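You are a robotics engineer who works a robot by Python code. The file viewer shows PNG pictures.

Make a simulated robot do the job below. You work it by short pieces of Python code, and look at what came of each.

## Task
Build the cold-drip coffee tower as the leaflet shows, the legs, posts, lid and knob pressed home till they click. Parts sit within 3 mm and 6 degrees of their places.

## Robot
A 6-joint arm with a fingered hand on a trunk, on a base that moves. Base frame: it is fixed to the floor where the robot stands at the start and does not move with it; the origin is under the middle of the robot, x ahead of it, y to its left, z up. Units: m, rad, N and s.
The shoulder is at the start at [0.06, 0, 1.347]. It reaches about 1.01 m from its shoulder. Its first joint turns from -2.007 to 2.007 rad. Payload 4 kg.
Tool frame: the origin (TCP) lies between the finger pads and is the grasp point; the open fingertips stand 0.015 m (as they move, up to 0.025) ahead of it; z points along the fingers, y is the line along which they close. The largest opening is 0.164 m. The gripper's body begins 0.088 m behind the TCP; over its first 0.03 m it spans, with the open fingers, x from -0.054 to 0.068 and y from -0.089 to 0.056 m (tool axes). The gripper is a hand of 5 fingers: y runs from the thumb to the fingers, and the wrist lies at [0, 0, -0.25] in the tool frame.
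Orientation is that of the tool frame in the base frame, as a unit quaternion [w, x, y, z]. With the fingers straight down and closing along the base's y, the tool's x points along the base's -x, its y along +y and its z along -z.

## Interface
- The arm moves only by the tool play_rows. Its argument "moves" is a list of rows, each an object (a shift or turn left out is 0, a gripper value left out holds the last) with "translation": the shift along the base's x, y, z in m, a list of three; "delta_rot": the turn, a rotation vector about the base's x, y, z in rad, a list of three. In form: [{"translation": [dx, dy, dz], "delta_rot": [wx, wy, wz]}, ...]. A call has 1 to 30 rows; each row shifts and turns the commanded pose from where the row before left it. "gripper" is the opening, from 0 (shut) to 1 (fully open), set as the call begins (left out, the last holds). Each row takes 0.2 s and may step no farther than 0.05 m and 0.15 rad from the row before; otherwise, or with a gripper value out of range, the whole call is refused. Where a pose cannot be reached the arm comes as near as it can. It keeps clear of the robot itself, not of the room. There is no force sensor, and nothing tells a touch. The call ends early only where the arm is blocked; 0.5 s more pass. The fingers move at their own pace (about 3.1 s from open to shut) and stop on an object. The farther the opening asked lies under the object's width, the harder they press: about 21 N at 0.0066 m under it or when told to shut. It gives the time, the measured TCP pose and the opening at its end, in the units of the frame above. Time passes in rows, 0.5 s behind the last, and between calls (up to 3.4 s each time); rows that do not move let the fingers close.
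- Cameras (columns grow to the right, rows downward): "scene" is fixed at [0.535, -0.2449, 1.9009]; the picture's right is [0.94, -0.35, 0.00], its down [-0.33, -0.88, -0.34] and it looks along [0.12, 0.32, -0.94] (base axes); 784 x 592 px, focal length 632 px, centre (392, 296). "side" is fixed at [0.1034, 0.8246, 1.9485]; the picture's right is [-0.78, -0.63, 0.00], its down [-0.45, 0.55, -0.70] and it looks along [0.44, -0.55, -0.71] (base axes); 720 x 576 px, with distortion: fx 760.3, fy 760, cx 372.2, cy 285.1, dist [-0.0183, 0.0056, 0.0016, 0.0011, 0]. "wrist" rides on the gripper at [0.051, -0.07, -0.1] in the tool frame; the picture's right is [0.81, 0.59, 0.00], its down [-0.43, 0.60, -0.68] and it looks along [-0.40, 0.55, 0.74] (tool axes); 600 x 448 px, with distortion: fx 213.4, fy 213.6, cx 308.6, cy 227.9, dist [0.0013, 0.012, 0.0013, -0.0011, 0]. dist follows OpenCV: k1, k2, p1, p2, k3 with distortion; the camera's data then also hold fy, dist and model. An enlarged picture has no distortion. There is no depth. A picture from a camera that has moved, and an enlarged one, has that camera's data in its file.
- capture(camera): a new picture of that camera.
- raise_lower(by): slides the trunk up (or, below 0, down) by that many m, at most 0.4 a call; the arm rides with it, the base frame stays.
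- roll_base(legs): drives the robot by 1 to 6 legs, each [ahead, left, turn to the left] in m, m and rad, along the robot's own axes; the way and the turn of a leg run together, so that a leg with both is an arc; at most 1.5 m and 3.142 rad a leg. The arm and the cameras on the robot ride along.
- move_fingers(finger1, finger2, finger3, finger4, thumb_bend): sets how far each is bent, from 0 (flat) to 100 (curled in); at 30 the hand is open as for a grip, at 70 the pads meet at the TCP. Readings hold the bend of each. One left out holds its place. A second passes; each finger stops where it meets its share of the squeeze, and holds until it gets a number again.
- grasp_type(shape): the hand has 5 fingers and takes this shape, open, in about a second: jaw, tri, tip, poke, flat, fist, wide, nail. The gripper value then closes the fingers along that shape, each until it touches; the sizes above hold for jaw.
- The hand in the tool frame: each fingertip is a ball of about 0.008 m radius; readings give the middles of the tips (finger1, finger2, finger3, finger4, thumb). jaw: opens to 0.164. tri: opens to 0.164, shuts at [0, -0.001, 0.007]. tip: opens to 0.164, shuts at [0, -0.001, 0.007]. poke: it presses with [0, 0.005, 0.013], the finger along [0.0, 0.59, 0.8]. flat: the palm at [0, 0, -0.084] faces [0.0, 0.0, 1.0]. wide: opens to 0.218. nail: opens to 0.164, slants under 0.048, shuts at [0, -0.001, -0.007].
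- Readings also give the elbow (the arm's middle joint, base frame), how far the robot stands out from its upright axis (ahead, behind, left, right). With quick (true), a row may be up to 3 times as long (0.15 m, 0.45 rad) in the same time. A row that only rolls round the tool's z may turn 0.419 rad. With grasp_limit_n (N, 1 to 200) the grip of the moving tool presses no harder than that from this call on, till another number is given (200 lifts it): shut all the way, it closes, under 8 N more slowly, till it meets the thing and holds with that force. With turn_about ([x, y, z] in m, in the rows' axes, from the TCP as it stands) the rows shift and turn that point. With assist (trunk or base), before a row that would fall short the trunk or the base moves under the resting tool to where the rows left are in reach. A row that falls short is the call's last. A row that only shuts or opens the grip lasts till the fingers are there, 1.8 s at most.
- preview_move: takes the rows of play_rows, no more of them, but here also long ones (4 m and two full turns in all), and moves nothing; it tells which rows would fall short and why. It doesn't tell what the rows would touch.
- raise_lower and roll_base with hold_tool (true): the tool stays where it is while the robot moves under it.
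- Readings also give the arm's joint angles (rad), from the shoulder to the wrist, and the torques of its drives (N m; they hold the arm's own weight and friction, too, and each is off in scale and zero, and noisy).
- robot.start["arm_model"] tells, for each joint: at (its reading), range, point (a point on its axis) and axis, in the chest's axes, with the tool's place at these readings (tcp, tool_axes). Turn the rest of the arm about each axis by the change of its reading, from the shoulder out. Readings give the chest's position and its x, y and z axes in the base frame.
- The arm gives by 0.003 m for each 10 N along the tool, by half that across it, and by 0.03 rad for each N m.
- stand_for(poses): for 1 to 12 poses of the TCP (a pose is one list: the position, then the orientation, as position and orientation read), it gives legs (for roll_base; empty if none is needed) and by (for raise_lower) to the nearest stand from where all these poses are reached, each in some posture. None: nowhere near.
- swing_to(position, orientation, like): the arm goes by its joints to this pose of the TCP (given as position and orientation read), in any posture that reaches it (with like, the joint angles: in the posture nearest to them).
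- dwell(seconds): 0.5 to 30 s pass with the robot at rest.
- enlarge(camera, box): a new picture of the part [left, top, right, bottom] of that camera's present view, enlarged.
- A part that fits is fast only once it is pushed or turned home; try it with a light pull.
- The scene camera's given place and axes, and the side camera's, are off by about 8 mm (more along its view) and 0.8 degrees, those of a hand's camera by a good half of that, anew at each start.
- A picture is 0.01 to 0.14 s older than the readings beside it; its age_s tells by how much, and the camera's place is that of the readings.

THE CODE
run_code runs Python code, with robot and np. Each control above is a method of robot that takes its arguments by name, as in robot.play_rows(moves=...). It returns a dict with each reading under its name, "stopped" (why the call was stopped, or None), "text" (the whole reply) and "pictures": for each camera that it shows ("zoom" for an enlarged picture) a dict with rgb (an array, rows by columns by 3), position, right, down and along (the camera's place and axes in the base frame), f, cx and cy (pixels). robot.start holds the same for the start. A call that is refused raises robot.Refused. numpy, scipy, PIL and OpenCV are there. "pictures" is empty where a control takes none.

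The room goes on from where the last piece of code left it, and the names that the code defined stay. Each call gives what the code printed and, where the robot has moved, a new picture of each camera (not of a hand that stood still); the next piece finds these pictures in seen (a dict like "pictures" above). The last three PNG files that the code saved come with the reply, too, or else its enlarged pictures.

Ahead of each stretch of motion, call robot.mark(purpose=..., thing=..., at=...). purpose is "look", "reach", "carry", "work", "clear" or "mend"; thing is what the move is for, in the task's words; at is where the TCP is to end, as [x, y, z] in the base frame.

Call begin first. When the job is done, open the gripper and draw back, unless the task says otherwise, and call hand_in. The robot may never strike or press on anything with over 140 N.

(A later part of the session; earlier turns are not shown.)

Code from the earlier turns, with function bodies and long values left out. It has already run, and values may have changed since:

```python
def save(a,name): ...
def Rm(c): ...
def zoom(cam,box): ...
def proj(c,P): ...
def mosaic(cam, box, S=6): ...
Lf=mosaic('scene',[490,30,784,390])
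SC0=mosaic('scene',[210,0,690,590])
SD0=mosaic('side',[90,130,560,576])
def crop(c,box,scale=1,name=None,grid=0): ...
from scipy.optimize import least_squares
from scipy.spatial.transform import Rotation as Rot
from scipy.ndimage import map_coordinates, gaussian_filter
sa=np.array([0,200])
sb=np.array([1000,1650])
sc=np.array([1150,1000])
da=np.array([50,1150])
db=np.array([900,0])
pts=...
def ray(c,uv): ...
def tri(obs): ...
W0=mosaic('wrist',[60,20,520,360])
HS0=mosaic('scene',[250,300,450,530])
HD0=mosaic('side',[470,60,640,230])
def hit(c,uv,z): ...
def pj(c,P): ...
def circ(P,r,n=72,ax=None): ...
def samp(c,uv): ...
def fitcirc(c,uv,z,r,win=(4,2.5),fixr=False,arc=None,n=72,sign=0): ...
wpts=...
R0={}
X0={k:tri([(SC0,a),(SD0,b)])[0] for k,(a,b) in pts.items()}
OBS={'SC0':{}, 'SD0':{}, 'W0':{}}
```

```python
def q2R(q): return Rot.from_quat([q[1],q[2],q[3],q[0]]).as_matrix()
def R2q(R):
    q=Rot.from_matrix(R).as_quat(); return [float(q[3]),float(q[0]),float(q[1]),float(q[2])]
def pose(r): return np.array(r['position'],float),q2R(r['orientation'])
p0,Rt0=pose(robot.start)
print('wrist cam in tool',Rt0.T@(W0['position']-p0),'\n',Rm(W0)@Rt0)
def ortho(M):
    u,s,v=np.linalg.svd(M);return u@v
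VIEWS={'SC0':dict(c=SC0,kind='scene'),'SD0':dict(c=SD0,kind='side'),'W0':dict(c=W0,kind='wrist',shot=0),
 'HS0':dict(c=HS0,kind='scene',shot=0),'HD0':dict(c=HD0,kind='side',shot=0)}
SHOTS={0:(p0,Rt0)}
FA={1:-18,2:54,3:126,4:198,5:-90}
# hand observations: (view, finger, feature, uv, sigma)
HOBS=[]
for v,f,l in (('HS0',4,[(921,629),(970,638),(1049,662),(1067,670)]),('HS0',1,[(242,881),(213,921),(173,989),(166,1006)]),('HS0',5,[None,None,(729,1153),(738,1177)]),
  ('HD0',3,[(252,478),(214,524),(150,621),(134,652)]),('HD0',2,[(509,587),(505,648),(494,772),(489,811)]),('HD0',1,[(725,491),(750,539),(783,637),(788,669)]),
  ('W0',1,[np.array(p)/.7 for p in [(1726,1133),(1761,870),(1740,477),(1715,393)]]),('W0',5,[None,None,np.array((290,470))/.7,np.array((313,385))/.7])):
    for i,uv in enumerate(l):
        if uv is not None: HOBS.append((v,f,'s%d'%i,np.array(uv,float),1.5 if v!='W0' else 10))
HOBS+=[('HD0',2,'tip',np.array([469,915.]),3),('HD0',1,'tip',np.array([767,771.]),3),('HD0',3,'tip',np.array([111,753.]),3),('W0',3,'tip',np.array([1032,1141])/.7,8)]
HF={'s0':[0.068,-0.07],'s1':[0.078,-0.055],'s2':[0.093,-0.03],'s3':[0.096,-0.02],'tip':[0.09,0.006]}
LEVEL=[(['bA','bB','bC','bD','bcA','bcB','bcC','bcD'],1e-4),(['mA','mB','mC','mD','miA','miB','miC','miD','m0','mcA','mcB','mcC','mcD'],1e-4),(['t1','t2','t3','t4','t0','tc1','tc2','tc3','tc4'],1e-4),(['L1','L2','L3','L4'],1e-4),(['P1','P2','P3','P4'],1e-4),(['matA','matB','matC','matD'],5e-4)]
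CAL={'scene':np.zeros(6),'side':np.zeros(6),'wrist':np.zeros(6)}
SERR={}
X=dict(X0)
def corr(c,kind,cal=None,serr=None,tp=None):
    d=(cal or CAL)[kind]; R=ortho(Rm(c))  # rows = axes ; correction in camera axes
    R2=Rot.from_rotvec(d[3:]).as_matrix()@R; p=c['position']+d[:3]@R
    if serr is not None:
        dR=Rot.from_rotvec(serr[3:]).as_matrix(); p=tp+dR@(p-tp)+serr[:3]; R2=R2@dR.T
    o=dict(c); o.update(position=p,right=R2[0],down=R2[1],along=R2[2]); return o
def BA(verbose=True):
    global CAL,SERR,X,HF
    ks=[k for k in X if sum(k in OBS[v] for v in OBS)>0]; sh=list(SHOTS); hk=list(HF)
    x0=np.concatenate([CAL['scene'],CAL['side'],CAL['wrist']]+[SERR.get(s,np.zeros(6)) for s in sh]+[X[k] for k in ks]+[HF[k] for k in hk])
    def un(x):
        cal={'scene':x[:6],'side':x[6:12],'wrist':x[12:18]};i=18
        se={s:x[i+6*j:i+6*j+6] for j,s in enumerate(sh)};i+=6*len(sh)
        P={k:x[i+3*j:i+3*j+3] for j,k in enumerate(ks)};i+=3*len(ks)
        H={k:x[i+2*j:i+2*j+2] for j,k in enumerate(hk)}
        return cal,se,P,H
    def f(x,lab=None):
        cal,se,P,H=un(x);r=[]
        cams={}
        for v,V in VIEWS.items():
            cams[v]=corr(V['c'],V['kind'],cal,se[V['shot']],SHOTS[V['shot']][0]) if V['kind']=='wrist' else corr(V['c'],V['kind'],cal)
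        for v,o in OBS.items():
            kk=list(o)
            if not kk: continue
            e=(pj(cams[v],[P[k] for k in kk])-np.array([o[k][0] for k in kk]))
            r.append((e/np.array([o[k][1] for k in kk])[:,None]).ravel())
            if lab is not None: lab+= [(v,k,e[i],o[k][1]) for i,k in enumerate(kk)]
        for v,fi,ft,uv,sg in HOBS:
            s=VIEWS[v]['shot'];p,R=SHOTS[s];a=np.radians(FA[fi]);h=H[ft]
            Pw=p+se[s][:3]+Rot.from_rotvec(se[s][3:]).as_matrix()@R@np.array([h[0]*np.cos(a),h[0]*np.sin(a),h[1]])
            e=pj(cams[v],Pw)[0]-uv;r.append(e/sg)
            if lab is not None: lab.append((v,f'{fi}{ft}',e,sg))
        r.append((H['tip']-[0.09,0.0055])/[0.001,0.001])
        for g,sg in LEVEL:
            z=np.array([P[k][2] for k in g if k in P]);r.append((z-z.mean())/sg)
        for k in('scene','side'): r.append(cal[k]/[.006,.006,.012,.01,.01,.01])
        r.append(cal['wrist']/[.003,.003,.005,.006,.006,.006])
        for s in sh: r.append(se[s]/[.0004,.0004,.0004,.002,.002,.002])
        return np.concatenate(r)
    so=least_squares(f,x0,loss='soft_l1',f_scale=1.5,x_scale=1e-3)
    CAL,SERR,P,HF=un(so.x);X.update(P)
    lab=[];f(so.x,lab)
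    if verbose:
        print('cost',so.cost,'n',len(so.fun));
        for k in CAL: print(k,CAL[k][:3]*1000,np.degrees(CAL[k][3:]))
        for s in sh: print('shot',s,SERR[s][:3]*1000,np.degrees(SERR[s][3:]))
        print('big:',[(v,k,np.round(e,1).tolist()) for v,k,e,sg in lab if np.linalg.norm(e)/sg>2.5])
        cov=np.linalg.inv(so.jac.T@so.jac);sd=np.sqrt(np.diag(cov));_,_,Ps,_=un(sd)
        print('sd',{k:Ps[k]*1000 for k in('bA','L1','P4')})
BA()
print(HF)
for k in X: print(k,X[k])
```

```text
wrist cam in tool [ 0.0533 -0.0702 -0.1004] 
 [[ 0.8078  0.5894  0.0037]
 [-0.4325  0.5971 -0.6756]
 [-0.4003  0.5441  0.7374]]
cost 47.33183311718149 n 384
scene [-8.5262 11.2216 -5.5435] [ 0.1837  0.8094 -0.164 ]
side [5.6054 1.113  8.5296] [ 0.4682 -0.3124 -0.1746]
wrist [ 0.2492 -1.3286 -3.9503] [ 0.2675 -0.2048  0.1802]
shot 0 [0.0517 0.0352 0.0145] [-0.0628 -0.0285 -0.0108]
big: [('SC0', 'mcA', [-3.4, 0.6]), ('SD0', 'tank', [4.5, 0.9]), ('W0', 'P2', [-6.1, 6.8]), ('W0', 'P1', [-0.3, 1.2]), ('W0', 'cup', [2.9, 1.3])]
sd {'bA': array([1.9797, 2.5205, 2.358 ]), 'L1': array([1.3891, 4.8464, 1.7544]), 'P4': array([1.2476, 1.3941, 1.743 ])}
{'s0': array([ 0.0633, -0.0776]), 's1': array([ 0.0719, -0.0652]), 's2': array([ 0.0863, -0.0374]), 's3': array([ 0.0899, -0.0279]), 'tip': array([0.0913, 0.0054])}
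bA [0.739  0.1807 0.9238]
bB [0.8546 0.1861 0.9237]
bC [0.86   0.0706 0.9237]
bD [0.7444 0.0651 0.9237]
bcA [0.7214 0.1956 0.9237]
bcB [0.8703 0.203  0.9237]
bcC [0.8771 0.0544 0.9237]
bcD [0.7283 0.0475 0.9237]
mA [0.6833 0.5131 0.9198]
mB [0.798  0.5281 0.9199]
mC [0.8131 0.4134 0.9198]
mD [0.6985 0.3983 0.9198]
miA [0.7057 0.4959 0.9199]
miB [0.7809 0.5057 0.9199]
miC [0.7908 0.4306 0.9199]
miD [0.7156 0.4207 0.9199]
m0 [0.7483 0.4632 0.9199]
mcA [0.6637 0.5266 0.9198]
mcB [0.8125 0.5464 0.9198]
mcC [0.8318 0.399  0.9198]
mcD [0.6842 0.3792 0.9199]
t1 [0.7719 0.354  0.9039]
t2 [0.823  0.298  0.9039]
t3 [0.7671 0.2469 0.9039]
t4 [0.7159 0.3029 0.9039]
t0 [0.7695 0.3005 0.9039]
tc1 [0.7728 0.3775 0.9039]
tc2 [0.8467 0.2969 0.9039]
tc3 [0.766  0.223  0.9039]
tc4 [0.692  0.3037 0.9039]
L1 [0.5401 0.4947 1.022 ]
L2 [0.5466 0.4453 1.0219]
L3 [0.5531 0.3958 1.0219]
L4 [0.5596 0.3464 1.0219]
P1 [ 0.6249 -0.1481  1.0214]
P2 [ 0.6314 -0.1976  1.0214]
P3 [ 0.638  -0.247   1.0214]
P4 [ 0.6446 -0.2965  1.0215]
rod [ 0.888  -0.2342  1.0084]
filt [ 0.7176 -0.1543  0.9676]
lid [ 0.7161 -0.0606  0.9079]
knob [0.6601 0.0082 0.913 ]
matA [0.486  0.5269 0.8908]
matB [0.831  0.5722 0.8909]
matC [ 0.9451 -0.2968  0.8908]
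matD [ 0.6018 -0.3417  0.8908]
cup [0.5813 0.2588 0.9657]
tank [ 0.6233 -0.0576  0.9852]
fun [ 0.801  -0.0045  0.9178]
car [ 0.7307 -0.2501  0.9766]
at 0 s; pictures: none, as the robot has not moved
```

```python
def C(v):
    V=VIEWS[v]
    return corr(V['c'],V['kind'],CAL,SERR[V['shot']],SHOTS[V['shot']][0]) if V['kind']=='wrist' else corr(V['c'],V['kind'])
S,D=C('SC0'),C('SD0')
def T2(a,b):
    P,e=tri([(S,a),(D,b)]);return P,round(e[0]*1000,2)
print('table corner -x+y',hit(S,sa+(51,480),0.884), 'corner -x-y',hit(D,db+(1833,552),0.884),hit(S,sb+(330,1500),0.884))
print('leg rack top',T2(sa+(537,946),da+(1480,726)),T2(sa+(289,483),da+(1070,1296)))
print('post rack top',T2(sb+(646,1562),db+(1626,505)))
print('cup stand top',T2(sa+(678,1230),da+(1692,458)),T2(sa+(584,1059),da+(1575,620)))
print('tank stand top',T2(sb+(88,553),db+(1260,1028)),T2(sb+(404,648),db+(1120,905)))
print('rod stand top',T2(sb+(1349,861),db+(912,368)),T2(sb+(1417,965),db+(954,322)))
print('rail',T2(sa+(738,396),da+(722,915)),T2(sb+(713,612),db+(1006,700)))
print('leaflet bottom corner',T2(sb+(1556,624),db+(667,374)))
Lc=corr(Lf,'scene')
def sidepx(u,v): # raw side pixel -> mosaic (approx.)
    return np.array([(u-90)*6,(v-130)*6])
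print('leaflet other bottom',tri([(S,sc+(604,72)),(D,sidepx(234.5,311))]))
print('leaflet top',tri([(S,((617-210)*6,45*6)),(D,sidepx(143,177))]))
for k,uvS,uvD,r in (('L4',sa+(509,679),da+(1373,514),0.009),('L1',sa+(289,278),da+(1009,984),0.009),('P1',sb+(401,858),db+(1404,524),0.0075)):
    P,_=T2(uvS,uvD); f=fitcirc(S,uvS,P[2],r); g=fitcirc(D,uvD,P[2],r); print(k,'shoulder',T2(f['uv'],g['uv']),f['r'],g['r'])
# finger joints
H=C('HD0')
a=np.radians(FA[1]); u=Rt0@[np.cos(a),np.sin(a),0]; n=Rt0@[-np.sin(a),np.cos(a),0]
for nm,uv,off in (('base',(672,455),0),('pip',(738,620),0.010),('dip',(758,727),0.009),('tip',(767,771),0)):
    d=ray(H,uv); t=((p0+n*off-H['position'])@n)/(d@n); P=H['position']+t*d; print(nm,(P-p0)@u,(P-p0)@Rt0[:,2])
def Rdown(psi): return Rot.from_euler('z',psi,degrees=True).as_matrix()@np.diag([-1.,1,-1])
ps=[[0.54,0.495,1.0],[0.748,0.463,0.915],[0.855,0.186,1.0],[0.86,0.07,1.0],[0.888,-0.234,0.99],[0.888,-0.234,1.10],[0.645,-0.297,1.0],[0.8,0.125,1.38],[0.66,0.008,0.91],[0.77,0.30,0.905],[0.8,-0.005,0.915]]
print(robot.stand_for(poses=[p+R2q(Rdown(-64.5)) for p in ps])['text'])
```

```text
table corner -x+y [0.4499 0.5536 0.884 ] corner -x-y [ 0.5705 -0.3627  0.884 ] [ 0.563  -0.2763  0.884 ]
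leg rack top (array([0.5449, 0.3264, 0.9056]), np.float64(0.11)) (array([0.5205, 0.5091, 0.9053]), np.float64(0.33))
post rack top (array([ 0.6298, -0.3158,  0.9054]), np.float64(0.08))
cup stand top (array([0.555 , 0.2236, 0.9052]), np.float64(0.44)) (array([0.5464, 0.2854, 0.906 ]), np.float64(0.25))
tank stand top (array([ 0.5885, -0.0308,  0.9046]), np.float64(0.29)) (array([ 0.6673, -0.0766,  0.8705]), np.float64(4.83))
rod stand top (array([ 0.8689, -0.2209,  0.9049]), np.float64(1.55)) (array([ 0.873 , -0.251 ,  0.9055]), np.float64(1.33))
rail (array([0.6613, 0.4898, 0.9052]), np.float64(0.84)) (array([ 0.7399, -0.1032,  0.9028]), np.float64(0.8))
leaflet bottom corner (array([ 0.9549, -0.1829,  0.8841]), np.float64(0.54))
leaflet other bottom (array([0.8967, 0.2291, 0.8906]), [np.float64(0.0009017702843913808), np.float64(0.0009017702843919043)])
leaflet top (array([1.0474, 0.2523, 1.1455]), [np.float64(0.0015322425125210782), np.float64(0.0015322425125206768)])
L4 shoulder (array([0.5596, 0.3464, 1.011 ]), np.float64(0.0)) 0.008915127020329015 0.008896919956586598
L1 shoulder (array([0.5401, 0.4947, 1.011 ]), np.float64(0.01)) 0.008884530843128253 0.008856912589470928
P1 shoulder (array([ 0.6249, -0.1481,  1.0106]), np.float64(0.03)) 0.006899015694216076 0.00691892784063816
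base 0.0483316629178678 -0.08470430175311561
pip 0.07449211087951182 -0.04669829441452173
dip 0.08623564720300828 -0.014487905680715597
tip 0.09141871154771732 0.005396212329093658
legs: None
by: None
at 0 s; pictures: scene, wrist, side
```

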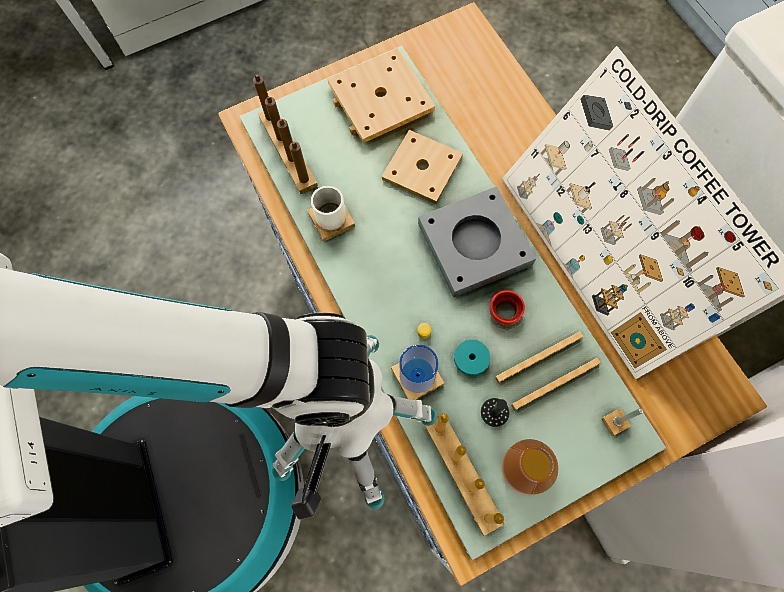

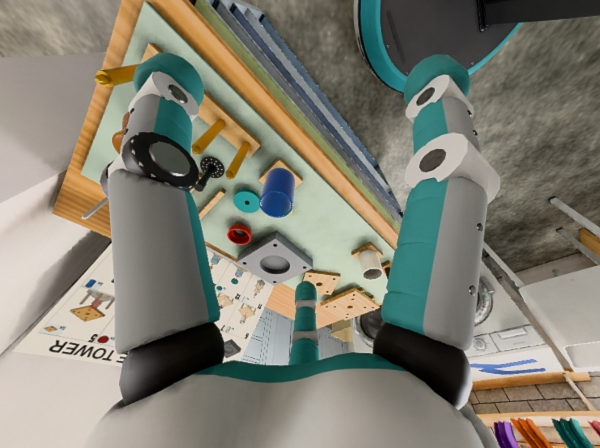

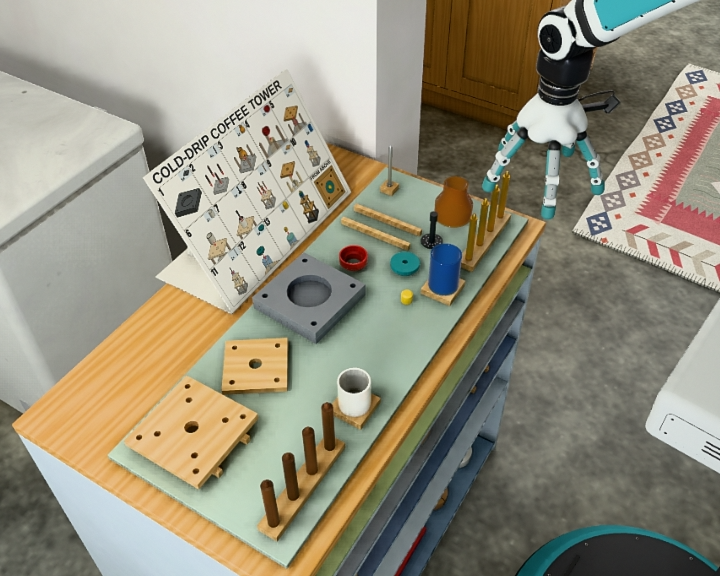

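```python
def ik(p,base,zs):
    sh=np.array([base[0]+0.0598,base[1],zs]); w=np.array(p)+[0,0,0.25]-sh
    h=np.hypot(w[0],w[1]); d=np.linalg.norm(w)
    if d>0.7605: return None
    el=np.arctan2(w[2],h); b=np.arccos((0.406**2+d*d-0.355**2)/(2*0.406*d))
    return round(d,3), round(np.degrees(b-el),1)  # forearm pitch down
ps2={'L1':[0.54,0.495,1.0],'mid':[0.748,0.463,0.915],'bB':[0.855,0.186,1.0],'bBhi':[0.855,0.186,1.17],'rod':[0.888,-0.234,0.99],'rodhi':[0.888,-0.234,1.06],'P4':[0.645,-0.297,1.0],'post':[0.84,0.165,1.26],'tank':[0.8,0.125,1.30],'top':[0.8,0.125,1.38],'fun':[0.8,-0.005,0.915]}
for base in ((0.16,0.05),(0.17,0.03)):
  for zs in (1.347,1.40,1.45):
    print(base,zs,{k:ik(p,base,zs) for k,p in ps2.items()})
print(robot.stand_for(poses=[ps2[k]+R2q(Rdown(-64.5)) for k in ('L1','mid','bB','bBhi','rod','P4','post','fun')])['text'])
print(robot.stand_for(poses=[ps2[k]+R2q(Rdown(-64.5)) for k in ('rod','top','tank')])['text'])
```

```text
(0.16, 0.05) 1.347 {'L1': (np.float64(0.557), np.float64(49.5)), 'mid': (np.float64(0.695), np.float64(37.6)), 'bB': (np.float64(0.657), np.float64(36.7)), 'bBhi': (np.float64(0.654), np.float64(22.2)), 'rod': (np.float64(0.734), np.float64(22.7)), 'rodhi': (np.float64(0.727), np.float64(19.0)), 'P4': (np.float64(0.557), np.float64(49.5)), 'post': (np.float64(0.651), np.float64(14.4)), 'tank': (np.float64(0.619), np.float64(13.7)), 'top': (np.float64(0.65), np.float64(3.3)), 'fun': (np.float64(0.611), np.float64(51.2))}
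(0.16, 0.05) 1.4 {'L1': (np.float64(0.568), np.float64(53.7)), 'mid': (np.float64(0.71), np.float64(38.9)), 'bB': (np.float64(0.667), np.float64(39.8)), 'bBhi': (np.float64(0.65), np.float64(27.3)), 'rod': (np.float64(0.743), np.float64(23.9)), 'rodhi': (np.float64(0.732), np.float64(22.0)), 'P4': (np.float64(0.569), np.float64(53.6)), 'post': (np.float64(0.64), np.float64(20.4)), 'tank': (np.float64(0.604), np.float64(20.2)), 'top': (np.float64(0.629), np.float64(10.3)), 'fun': (np.float64(0.628), np.float64(53.8))}
(0.16, 0.05) 1.45 {'L1': (np.float64(0.584), np.float64(56.9)), 'mid': (np.float64(0.729), np.float64(38.7)), 'bB': (np.float64(0.68), np.float64(42.0)), 'bBhi': (np.float64(0.65), np.float64(31.7)), 'rod': (np.float64(0.756), np.float64(22.4)), 'rodhi': (np.float64(0.739), np.float64(23.7)), 'P4': (np.float64(0.584), np.float64(56.8)), 'post': (np.float64(0.634), np.float64(25.7)), 'tank': (np.float64(0.594), np.float64(26.1)), 'top': (np.float64(0.612), np.float64(16.6)), 'fun': (np.float64(0.649), np.float64(55.3))}
(0.17, 0.03) 1.347 {'L1': (np.float64(0.567), np.float64(48.3)), 'mid': (np.float64(0.699), np.float64(36.7)), 'bB': (np.float64(0.652), np.float64(37.4)), 'bBhi': (np.float64(0.648), np.float64(22.8)), 'rod': (np.float64(0.717), np.float64(26.8)), 'rodhi': (np.float64(0.71), np.float64(22.6)), 'P4': (np.float64(0.537), np.float64(51.7)), 'post': (np.float64(0.646), np.float64(15.0)), 'tank': (np.float64(0.613), np.float64(14.3)), 'top': (np.float64(0.644), np.float64(3.8)), 'fun': (np.float64(0.6), np.float64(52.8))}
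(0.17, 0.03) 1.4 {'L1': (np.float64(0.579), np.float64(52.3)), 'mid': (np.float64(0.715), np.float64(37.9)), 'bB': (np.float64(0.662), np.float64(40.6)), 'bBhi': (np.float64(0.645), np.float64(28.0)), 'rod': (np.float64(0.727), np.float64(28.8)), 'rodhi': (np.float64(0.715), np.float64(25.9)), 'P4': (np.float64(0.549), np.float64(56.1)), 'post': (np.float64(0.635), np.float64(21.1)), 'tank': (np.float64(0.597), np.float64(20.8)), 'top': (np.float64(0.622), np.float64(10.8)), 'fun': (np.float64(0.618), np.float64(55.4))}
(0.17, 0.03) 1.45 {'L1': (np.float64(0.594), np.float64(55.4)), 'mid': (np.float64(0.733), np.float64(37.4)), 'bB': (np.float64(0.675), np.float64(42.9)), 'bBhi': (np.float64(0.645), np.float64(32.4)), 'rod': (np.float64(0.74), np.float64(29.2)), 'rodhi': (np.float64(0.723), np.float64(28.2)), 'P4': (np.float64(0.565), np.float64(59.4)), 'post': (np.float64(0.628), np.float64(26.4)), 'tank': (np.float64(0.587), np.float64(26.7)), 'top': (np.float64(0.605), np.float64(17.2)), 'fun': (np.float64(0.638), np.float64(57.1))}
legs: None
by: None
legs: [[0.225, -0.225, 0.0]]
by: 0.1
at 0 s; pictures: scene, wrist, side
```

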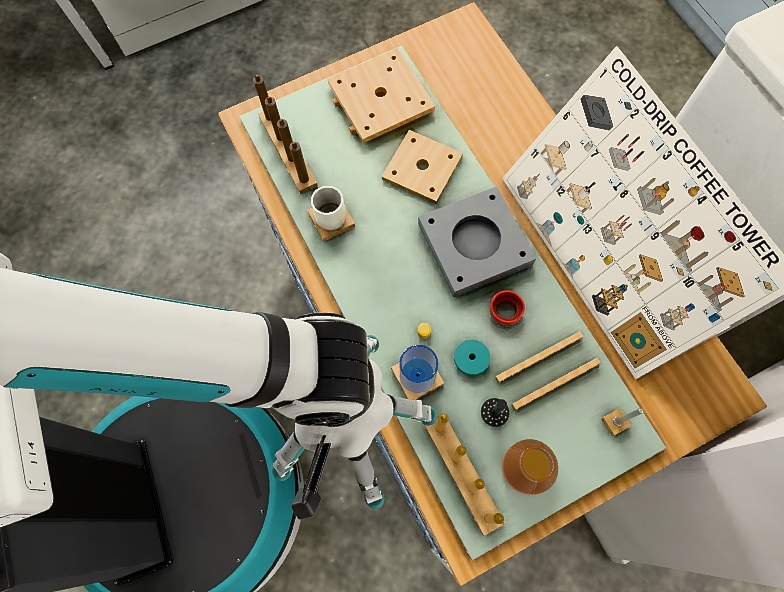

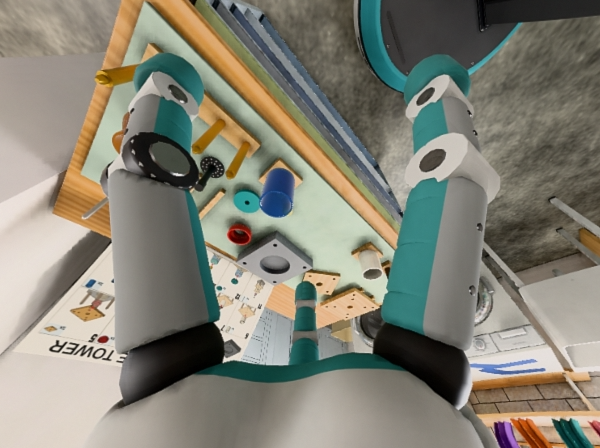

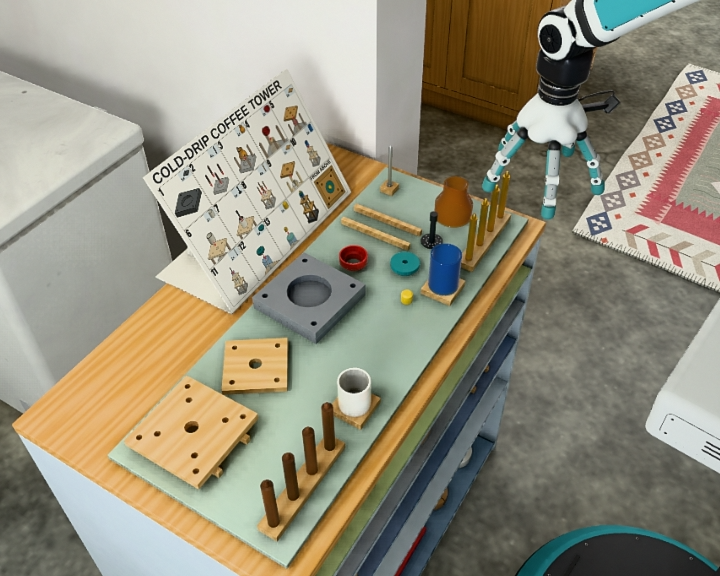

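```python
robot.mark(purpose='reach',thing='legs',at=[0.66,-0.097,1.182])
r=robot.roll_base(legs=[[0.16,0.035,0.0]])
print(r['text'])
w=robot.capture(camera='wrist'); print(w['text'])
wc=w['pictures']['wrist']; print({k:v for k,v in wc.items() if k!='rgb'})
th=np.arctan2(0.6759,0.7371); c36,s36=np.cos(np.radians(36)),np.sin(np.radians(36))
RCT=np.array([[c36,s36,0],[-s36*np.cos(th),c36*np.cos(th),-np.sin(th)],[-s36*np.sin(th),c36*np.sin(th),np.cos(th)]]) # cam axes (rows) in tool
PCT=np.array([0.051,-0.070,-0.100])
def campose(c):
    R=ortho(Rm(c)).T@RCT; return c['position']-R@PCT,R
def rv(R,psi): return np.degrees(Rot.from_matrix(R@Rdown(psi).T).as_rotvec())
for c in (W0,wc):
    p,R=campose(c);print(p,rv(R,0))
print(rv(pose(r)[1],0))
```

```text
time_s: 2.1
position: [0.6654, -0.0973, 1.182]
orientation: [-0.002, -0.001, 1.0, 0.001]
finger_gap: 0.1641
shape: jaw
bend: [30.0, 30.0, 30.0, 30.0, 30.0]
fingertips: [[0.0847, -0.0281, 0.0062], [0.0532, 0.0737, 0.0069], [-0.0525, 0.0731, 0.007], [-0.0853, -0.0278, 0.0075], [-0.0003, -0.0891, 0.0068]]
joint angles: [0.293, 0.281, 0.0, 2.026, -0.002, 0.838, -1.862]
joint torques: [-0.21, -22.04, 0.37, -8.57, -0.1, 0.03, 0.08]
elbow: [0.3537, -0.0041, 1.6756]
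trunk travel left (down, up): [-0.875, 0.115]
robot x, y, heading: [0.1663, 0.0358, -0.001]
stands out: [0.599, 0.349, 0.308, 0.308]
chest position: [0.1635, 0.0349, 1.3471]
chest axes: [[1.0, 0.0001, -0.0015], [-0.0001, 1.0, -0.0004], [0.0015, 0.0004, 1.0]]
taken
{'position': array([ 0.6138, -0.1666,  1.2823]), 'right': array([-0.8091,  0.5876,  0.004 ]), 'down': array([0.4354, 0.595 , 0.6756]), 'along': array([ 0.3946,  0.5484, -0.7373]), 'f': 213.4, 'cx': 308.6, 'cy': 227.9, 'fy': 213.6, 'dist': array([ 0.0013,  0.012 ,  0.0013, -0.0011,  0.    ]), 'model': 'radial', 'age_s': 0.019}
[ 0.5008 -0.1322  1.1827] [-0.0292 -0.0404  0.001 ]
[ 0.6644 -0.0964  1.1823] [0.1183 0.1969 0.0127]
[0.1146 0.2292 0.1146]
at 2 s; pictures: scene, wrist, side
```

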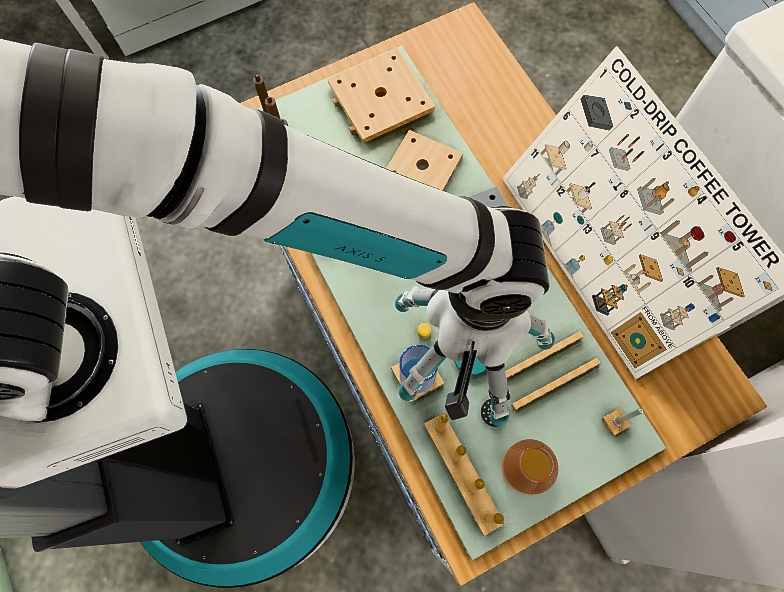

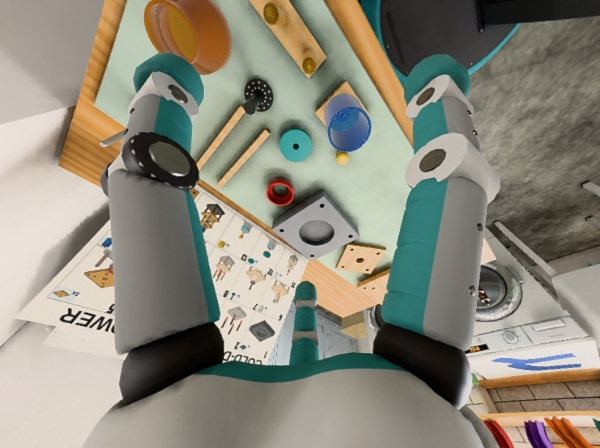

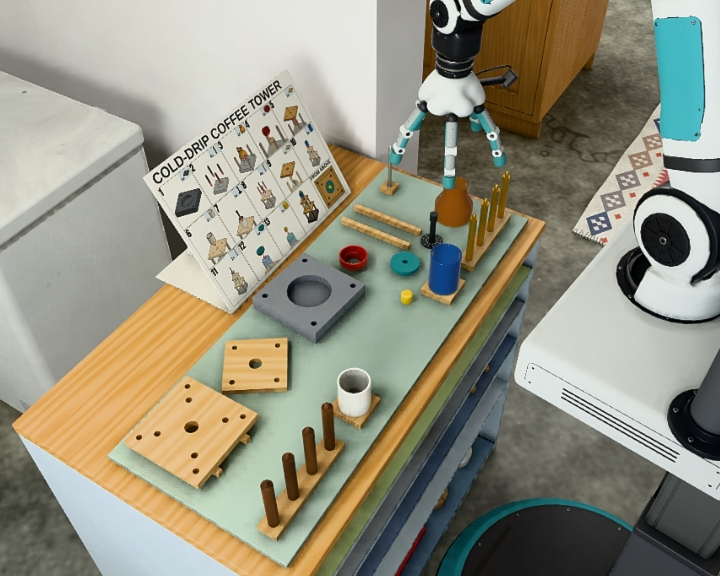

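```python
RAD={k:v for k,v in R0.items()}
for k in RAD:
    if k in('bA','bB','bC','bD') or k[:2]=='mi': RAD[k]=0.00545
    elif k in('mA','mB','mC','mD','t1','t2','t3','t4'): RAD[k]=0.00495
    elif k in('m0','t0'): RAD[k]=0.0115
    elif k[0] in 'LP': RAD[k]=0.00196
RAD.update(lid=0.0054,filt=0.0079,knob=0.0079,cup=0.0267,fun=0.0277,tank=0.0286)
for k in('tank','cup','fun','car','rod'):
    for v in OBS:
        if k in OBS[v]: OBS[v][k]=(OBS[v][k][0],3.0)
for k in('P1','P2'): OBS['W0'].pop(k)
def coarse(c,P,r,rng=16,n=48):
    e=pj(c,circ(P,r,n)); tg=np.roll(e,-1,0)-np.roll(e,1,0); nn=np.stack([tg[:,1],-tg[:,0]],1); nn/=np.linalg.norm(nn,axis=1)[:,None]
    g=np.arange(-rng,rng+.1,1.0); O=np.stack(np.meshgrid(g,g),-1).reshape(-1,2)
    p=e[None]+O[:,None]
    I=samp(c,np.stack([p+1.5*nn,p-1.5*nn])); sc_=np.sqrt(np.linalg.norm(I[0]-I[1],axis=-1)).mean(1)
    return pj(c,P)[0]+O[sc_.argmax()],sc_.max()
def findc(c,P,r,rng=16,fixr=False):
    uv0=pj(c,P)[0];H,W=c['rgb'].shape[:2]
    if not(15<uv0[0]<W-15 and 15<uv0[1]<H-15) or (P-c['position'])@c['along']<0: return None
    uv,s=coarse(c,P,r,rng)
    f=fitcirc(c,uv,P[2],r,win=(2.5,2),fixr=fixr)
    if f is not None: f['d']=f['uv']-uv0; f['s']=s
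    return f
def addshot(name,r,keys,box=(100,0,500,330),rng=16):
    c=mosaic('wrist',list(box)); s=len(SHOTS)
    pc,Rc=campose(c); SHOTS[s]=(pc,Rc); SERR[s]=np.zeros(6); READ[s]=r
    VIEWS[name]=dict(c=c,kind='wrist',shot=s);OBS[name]={}
    cc=C(name);t=''
    for k in keys:
        f=findc(cc,X[k],RAD[k],rng)
        if f is None: t+=f'{k}:none| ';continue
        good=f['res']<0.35 and abs(f['r']/RAD[k]-1)<0.06 and f['n']>45
        t+=f"{k}:{'' if good else 'BAD '}d{np.round(f['d'],1)} r{f['r']*1000:.2f} e{f['res']:.2f} n{f['n']}| "
        if good: OBS[name][k]=(f['uv'],0.5)
    print(t); return c
READ={0:robot.start}
W1=addshot('W1',r,['bA','bB','bC','bD','t0','t1','t2','t3','t4','mC','miC','lid','knob','filt','P1','P2'])
HS1=mosaic('scene',[380,270,570,440]); save(HS1['rgb'],'b.png')
HD1=mosaic('side',[370,50,540,210]); save(HD1['rgb'],'c.png')
```

```text
bA:d[1.5 4.8] r5.47 e0.09 n72| bB:d[1.6 3.8] r5.43 e0.09 n72| bC:d[2.1 3.5] r5.42 e0.14 n72| bD:d[1.7 4.9] r5.48 e0.10 n72| t0:d[1.4 4.6] r11.52 e0.12 n72| t1:d[1.5 4.7] r4.92 e0.07 n72| t2:d[1.4 4.1] r4.91 e0.10 n72| t3:d[1.5 4.6] r4.95 e0.09 n72| t4:d[1.5 5.1] r4.95 e0.09 n72| mC:d[1.1 4.7] r4.89 e0.09 n72| miC:d[1.4 4.8] r5.39 e0.07 n72| lid:d[2.7 6.2] r5.47 e0.08 n72| knob:BAD d[-0.3  9.8] r8.49 e0.40 n52| filt:d[3.8 8.6] r7.93 e0.09 n61| P1:d[ 1. 13.] r1.97 e0.04 n61| P2:d[ 2.8 16.2] r1.98 e0.05 n60|
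at 2 s; pictures: b.png, c.png
```

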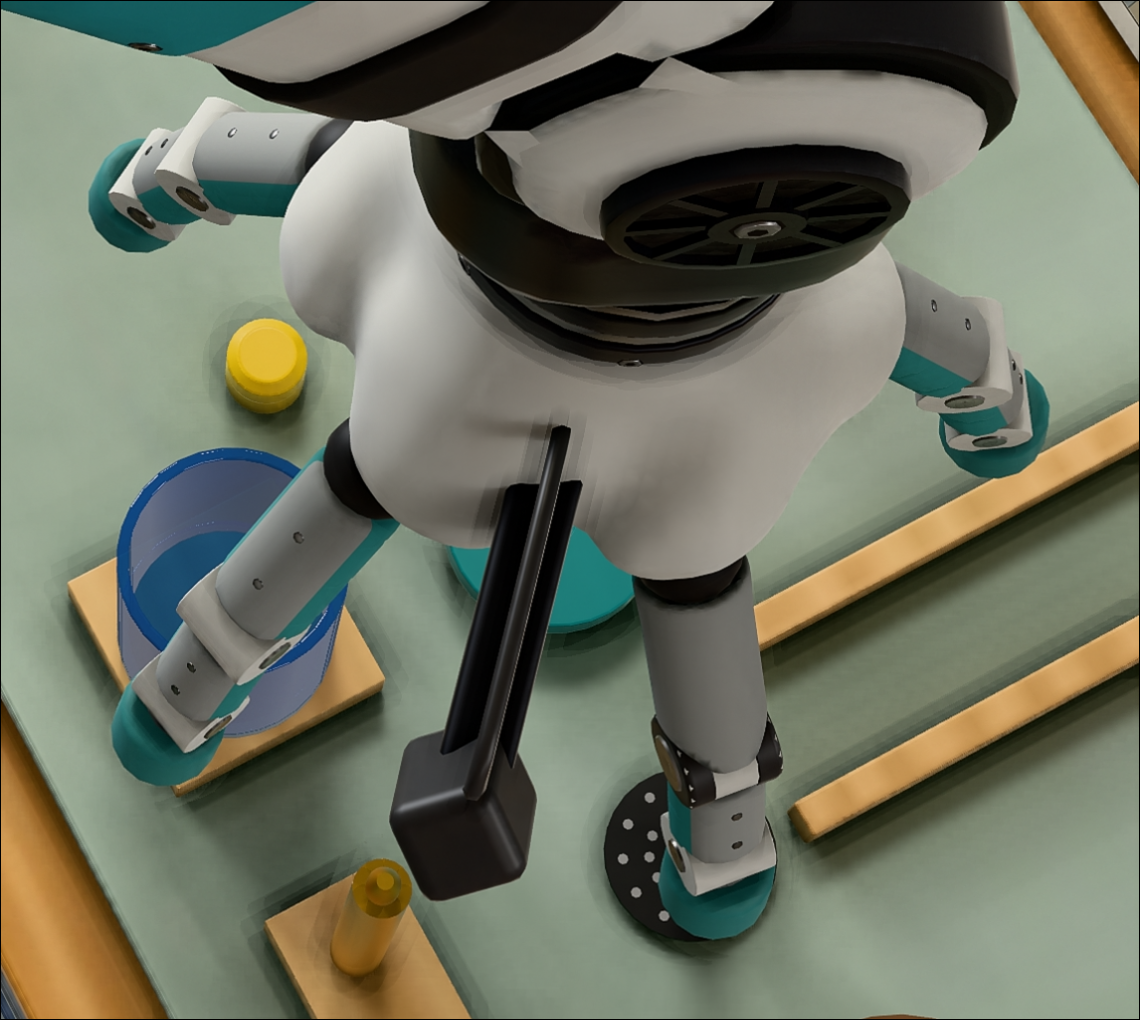

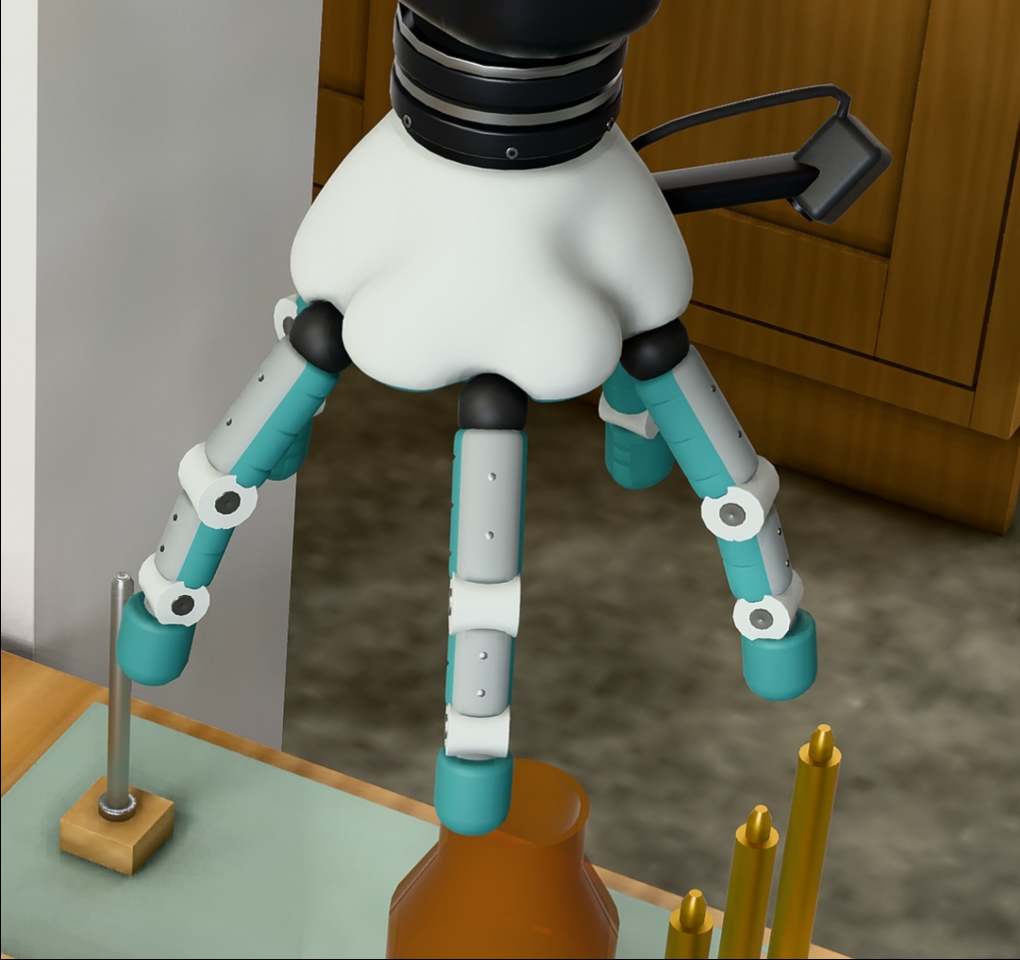

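```python
SHOTS[0]=campose(W0)
VIEWS['HS1']=dict(c=HS1,kind='scene',shot=1);VIEWS['HD1']=dict(c=HD1,kind='side',shot=1)
for v,f,l in (('HS1',2,[(274,133),(232,132),(165,143),(149,150)]),('HS1',1,[(298,537),(257,583),(190,666),(175,689)]),('HS1',5,[None,None,(737,817),(737,845)]),('HS1',4,[(934,305),(968,324),(1014,365),(1020,377)]),
  ('HD1',3,[(261,378),(229,422),(175,517),(162,548)]),('HD1',2,[(492,477),(489,535),(483,656),(481,693)]),('HD1',1,[(713,387),(739,434),(778,531),(785,563)])):
    for i,uv in enumerate(l):
        if uv is not None: HOBS.append((v,f,'s%d'%i,np.array(uv,float),1.5))
import inspect
CMDS={}
def BA(verbose=True,show=('bA','L1','P4')):
    global CAL,SERR,X,HF
    ks=[k for k in X if sum(k in OBS[v] for v in OBS)>0]; sh=list(SHOTS); hk=list(HF)
    x0=np.concatenate([CAL['scene'],CAL['side'],CAL['wrist']]+[SERR.get(s,np.zeros(6)) for s in sh]+[X[k] for k in ks]+[HF[k] for k in hk])
    rd={s:np.r_[pose(READ[s])[0]-SHOTS[s][0],Rot.from_matrix(pose(READ[s])[1]@SHOTS[s][1].T).as_rotvec()] for s in sh}
    def un(x):
        cal={'scene':x[:6],'side':x[6:12],'wrist':x[12:18]};i=18
        se={s:x[i+6*j:i+6*j+6] for j,s in enumerate(sh)};i+=6*len(sh)
        P={k:x[i+3*j:i+3*j+3] for j,k in enumerate(ks)};i+=3*len(ks)
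        H={k:x[i+2*j:i+2*j+2] for j,k in enumerate(hk)}
        return cal,se,P,H
    def f(x,lab=None):
        cal,se,P,H=un(x);r=[]
        cams={}
        for v,V in VIEWS.items():
            cams[v]=corr(V['c'],V['kind'],cal,se[V['shot']],SHOTS[V['shot']][0]) if V['kind']=='wrist' else corr(V['c'],V['kind'],cal)
        for v,o in OBS.items():
            kk=list(o)
            if not kk: continue
            e=(pj(cams[v],[P[k] for k in kk])-np.array([o[k][0] for k in kk]))
            r.append((e/np.array([o[k][1] for k in kk])[:,None]).ravel())
            if lab is not None: lab+= [(v,k,e[i],o[k][1]) for i,k in enumerate(kk)]
        TR={s:(SHOTS[s][0]+se[s][:3],Rot.from_rotvec(se[s][3:]).as_matrix()@SHOTS[s][1]) for s in sh}
        for v,fi,ft,uv,sg in HOBS:
            p,R=TR[VIEWS[v]['shot']];a=np.radians(FA[fi]);h=H[ft]
            e=pj(cams[v],p+R@np.array([h[0]*np.cos(a),h[0]*np.sin(a),h[1]]))[0]-uv;r.append(e/sg)
            if lab is not None: lab.append((v,f'{fi}{ft}',e,sg))
        r.append((H['tip']-[0.09,0.0055])/[0.001,0.001])
        for g,sg in LEVEL:
            z=np.array([P[k][2] for k in g if k in P]);r.append((z-z.mean())/sg)
        for k in('scene','side'): r.append(cal[k]/[.006,.006,.012,.01,.01,.01])
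        r.append(cal['wrist']/[.003,.003,.005,.006,.006,.006])
        for s in sh:
            sg=np.array([.0008,.0008,.0006,.003,.003,.003])
            r.append(se[s]/sg); r.append((se[s]-rd[s])/sg)
        return np.concatenate(r)
    so=least_squares(f,x0,loss='soft_l1',f_scale=1.5,x_scale=1e-3,max_nfev=25)
    CAL,SERR,P,HF=un(so.x);X.update(P)
    lab=[];f(so.x,lab)
    if verbose:
        print('cost',round(so.cost,1),'n',len(so.fun));
        for k in CAL: print(k,CAL[k][:3]*1000,np.degrees(CAL[k][3:]))
        for s in sh: print('shot',s,'true-cam',np.round(SERR[s][:3]*1000,2),np.round(np.degrees(SERR[s][3:]),2),'true-read',np.round((SERR[s]-rd[s])[:3]*1000,2),np.round(np.degrees((SERR[s]-rd[s])[3:]),2))
        print('big:',[(v,k,np.round(e,1).tolist()) for v,k,e,sg in lab if np.linalg.norm(e)/sg>2.5])
        cov=np.linalg.inv(so.jac.T@so.jac);sd=np.sqrt(np.diag(cov));_,_,Ps,_=un(sd)
        for k in show: print(k,X[k],'sd',np.round(Ps[k]*1000,2))
        print('spacing',np.linalg.norm(X['bA']-X['bB']),np.linalg.norm(X['t1']-X['t2']),np.linalg.norm(X['L1']-X['L4'])/3)
import time;t=time.time();BA(show=('bA','L4','P4'));print(time.time()-t)
```

```text
cost 35.4 n 480
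scene [-9.061  11.6422 -7.1613] [ 0.1526  0.7947 -0.1987]
side [4.5303 1.3185 4.7675] [ 0.4789 -0.3476 -0.1872]
wrist [ 2.2084 -2.1972 -5.3997] [0.2443 0.0187 0.2552]
shot 0 true-cam [ 1.36  0.4  -0.21] [0.08 0.11 0.05] true-read [-0.57 -0.15  0.19] [-0.07 -0.04 -0.06]
shot 1 true-cam [ 0.37 -0.53 -0.12] [-0.09 -0.03  0.06] true-read [-0.59  0.39  0.15] [-0.08 -0.06 -0.05]
big: [('SC0', 'mcA', [-3.5, 0.6])]
bA [0.7391 0.1813 0.9232] sd [0.97 1.5  1.7 ]
L4 [0.5595 0.3475 1.0215] sd [0.9  2.22 1.41]
P4 [ 0.6441 -0.2969  1.0214] sd [0.64 0.99 1.4 ]
spacing 0.11600304496659504 0.07594138407345338 0.04999752520651548
17.171003341674805
at 2 s; pictures: none, as the robot has not moved
```

```python
CMD={'p':np.array([0.6648,-0.0969,1.1822]),'R':Rdown(0)}
LOG=[]
def plan(wps,Rend=None,v=0.22,a=0.5,blend=0.04,rot=(0.0,1.0),vend=None):
    P=[CMD['p'].copy()]+[np.array(w,float) for w in wps]
    pts_=[P[0]]
    for i in range(1,len(P)-1):
        d0=P[i]-P[i-1];d1=P[i+1]-P[i];l0=np.linalg.norm(d0);l1=np.linalg.norm(d1)
        b=blend[i-1] if hasattr(blend,'__len__') else blend
        b0=min(b,l0*(0.5 if i>1 else 0.9));b1=min(b,l1*(0.5 if i<len(P)-2 else 0.9))
        A=P[i]-d0/l0*b0;B=P[i]+d1/l1*b1
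        for t in np.linspace(0,1,12): pts_.append((1-t)**2*A+2*t*(1-t)*P[i]+t*t*B)
    pts_.append(P[-1]);pts_=np.array(pts_)
    s=np.r_[0,np.cumsum(np.linalg.norm(np.diff(pts_,axis=0),axis=1))];L=s[-1]
    Rend=CMD['R'] if Rend is None else Rend
    w=Rot.from_matrix(Rend@CMD['R'].T).as_rotvec()
    vv=min(v,np.sqrt(max(L,1e-9)*a));T=L/vv+vv/a if L>1e-7 else 0.2
    n=max(1,int(np.ceil(T/0.2)))
    while True:
        t=np.linspace(0,T,n+1);ta=vv/a
        u=np.where(t<ta,.5*a*t*t,np.where(t>T-ta,L-.5*a*(T-t)**2,.5*a*ta*ta+vv*(t-ta)))/L if L>1e-7 else t/T
        Q=np.stack([np.interp(u*L,s,pts_[:,k]) for k in range(3)],1)
        ur=np.clip((u-rot[0])/(rot[1]-rot[0]),0,1)
        dr=np.diff(ur)[:,None]*w; dp=np.diff(Q,axis=0)
        if np.linalg.norm(dr,axis=1).max()<0.148 and np.linalg.norm(dp,axis=1).max()<0.0495: break
        n+=1
    return [{'translation':[float(x) for x in d],'delta_rot':[float(x) for x in q]} for d,q in zip(dp,dr)],P[-1],Rend
ZERO={'translation':[0,0,0],'delta_rot':[0,0,0]}
def short(r):
    p,R=pose(r)
    return f"t={r['time_s']} stop={r['stopped']} pos={p} read-cmd(mm)={np.round((p-CMD['p'])*1000,1)} rot={np.round(np.degrees(Rot.from_matrix(R@CMD['R'].T).as_rotvec()),2)} gap={r['finger_gap']} bend={r['bend']} chestz={r['chest position'][2]}"
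def play(rows,pend,Rend,**kw):
    global last
    for i in range(0,len(rows),30):
        r=robot.play_rows(moves=rows[i:i+30],**kw); kw={}
        last=r
        if r['stopped']:
            print('STOPPED',r['text']); CMD['p'],CMD['R']=pose(r); raise RuntimeError('stopped')
    CMD['p']=np.array(pend,float);CMD['R']=Rend; LOG.append((CMD['p'].copy(),CMD['R'].copy(),r)); print(short(r)); return r
def go(wps,R=None,pre=0,post=0,gripper=None,limit=None,**kw):
    rows,pe,Re=plan(wps,R,**kw); k={}
    if gripper is not None: k['gripper']=float(gripper)
    if limit is not None: k['grasp_limit_n']=limit
    return play([ZERO]*pre+rows+[ZERO]*post,pe,Re,**k)
def grip(g,n=1,limit=None):
    k={'gripper':float(g)}
    if limit is not None: k['grasp_limit_n']=limit
    return play([ZERO]*n,CMD['p'],CMD['R'],**k)
PSI=-64.5
tgt=np.r_[X['L4'][:2],1.055]
rows,_,_=plan([tgt+[0,0,0.06],tgt],Rdown(PSI),blend=0.06)
print(len(rows),robot.preview_move(moves=rows)['text'])
robot.mark(purpose='reach',thing='leg',at=[float(x) for x in tgt])
r=go([tgt+[0,0,0.06],tgt],Rdown(PSI),blend=0.06,gripper=0.25)
print(r['text'])
```

```text
14 every row is in reach
fingertips at the last pose, as now bent (base frame): [[0.496, 0.411, 1.049], [0.601, 0.426, 1.049], [0.646, 0.33, 1.049], [0.569, 0.257, 1.049], [0.477, 0.307, 1.049]]
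t=5.9 stop=None pos=[0.5574 0.3473 1.0573] read-cmd(mm)=[-2.1 -0.2  2.3] rot=[-0.1   0.06  0.33] gap=0.0408 bend=[60.0, 60.0, 60.0, 60.0, 60.0] chestz=1.3461
time_s: 5.9
position: [0.5574, 0.3473, 1.0573]
orientation: [0.0, 0.531, 0.847, -0.001]
finger_gap: 0.0408
shape: jaw
bend: [60.0, 60.0, 60.0, 60.0, 60.0]
fingertips: [[0.0265, -0.0088, 0.0059], [0.0155, 0.0231, 0.0057], [-0.017, 0.0233, 0.007], [-0.0269, -0.0088, 0.0058], [-0.0004, -0.0279, 0.0069]]
joint angles: [-0.747, 0.527, 0.0, 2.061, 0.003, 0.555, 0.293]
joint torques: [0.15, -23.92, 0.27, -6.88, -0.04, 0.12, 0.06]
elbow: [0.3753, 0.1783, 1.6328]
joints allow a turn about the tool's z of: [2.618, -3.316]
trunk travel left (down, up): [-0.875, 0.115]
robot x, y, heading: [0.1663, 0.0358, -0.001]
stands out: [0.467, 0.349, 0.378, 0.308]
chest position: [0.1634, 0.0383, 1.3461]
chest axes: [[1.0, 0.0001, -0.0009], [-0.0001, 1.0, -0.002], [0.0009, 0.002, 1.0]]
at 6 s; pictures: scene, wrist, side
```

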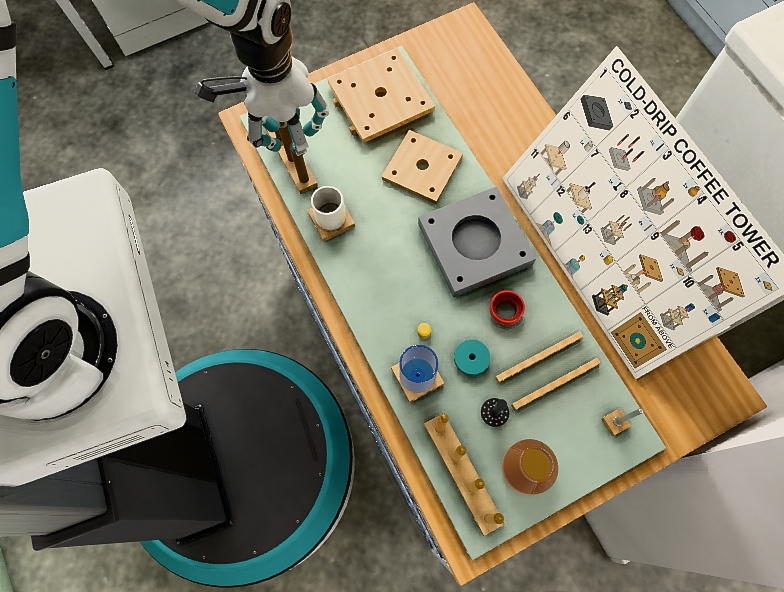

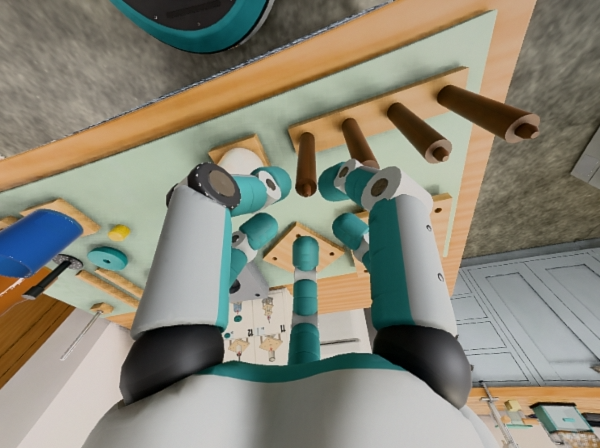

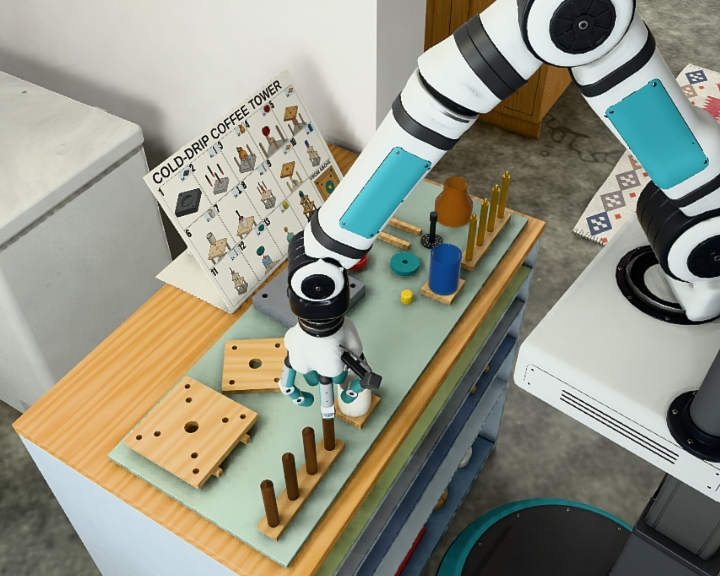

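```python
W2=addshot('W2',r,['L1','L2','L4','t0','t1','t2','t3','t4','lid','knob','mA','mB','miA'],box=(60,60,570,300),rng=30)
crop(W2,[700,200,2300,1400],1,'a.png')
HS2=mosaic('scene',[190,30,350,200]); save(HS2['rgb'],'b.png')
HD2=mosaic('side',[260,310,400,470]); save(HD2['rgb'],'c.png')
print(campose(W2)[0],rv(campose(W2)[1],PSI))
```

```text
L1:d[-6.8 -0.5] r1.99 e0.05 n72| L2:d[-5.6 -1.2] r1.98 e0.07 n69| L4:d[-3.9 -2.6] r1.96 e0.09 n65| t0:none| t1:d[-3.3 -0.2] r4.95 e0.14 n72| t2:BAD d[-9.9 32. ] r5.42 e0.77 n53| t3:d[-3.3 -0.7] r4.88 e0.23 n72| t4:d[-3.4 -1. ] r4.83 e0.11 n54| lid:d[-5.4 -1.5] r5.56 e0.14 n72| knob:d[-4.7 -1.5] r7.66 e0.09 n54| mA:d[-4.2  0.7] r4.98 e0.21 n72| mB:none| miA:BAD d[19.6 26.3] r5.24 e0.46 n23| 
[0.557  0.3476 1.0577] [-0.0864  0.0998  0.2125]
at 6 s; pictures: a.png, b.png, c.png
```

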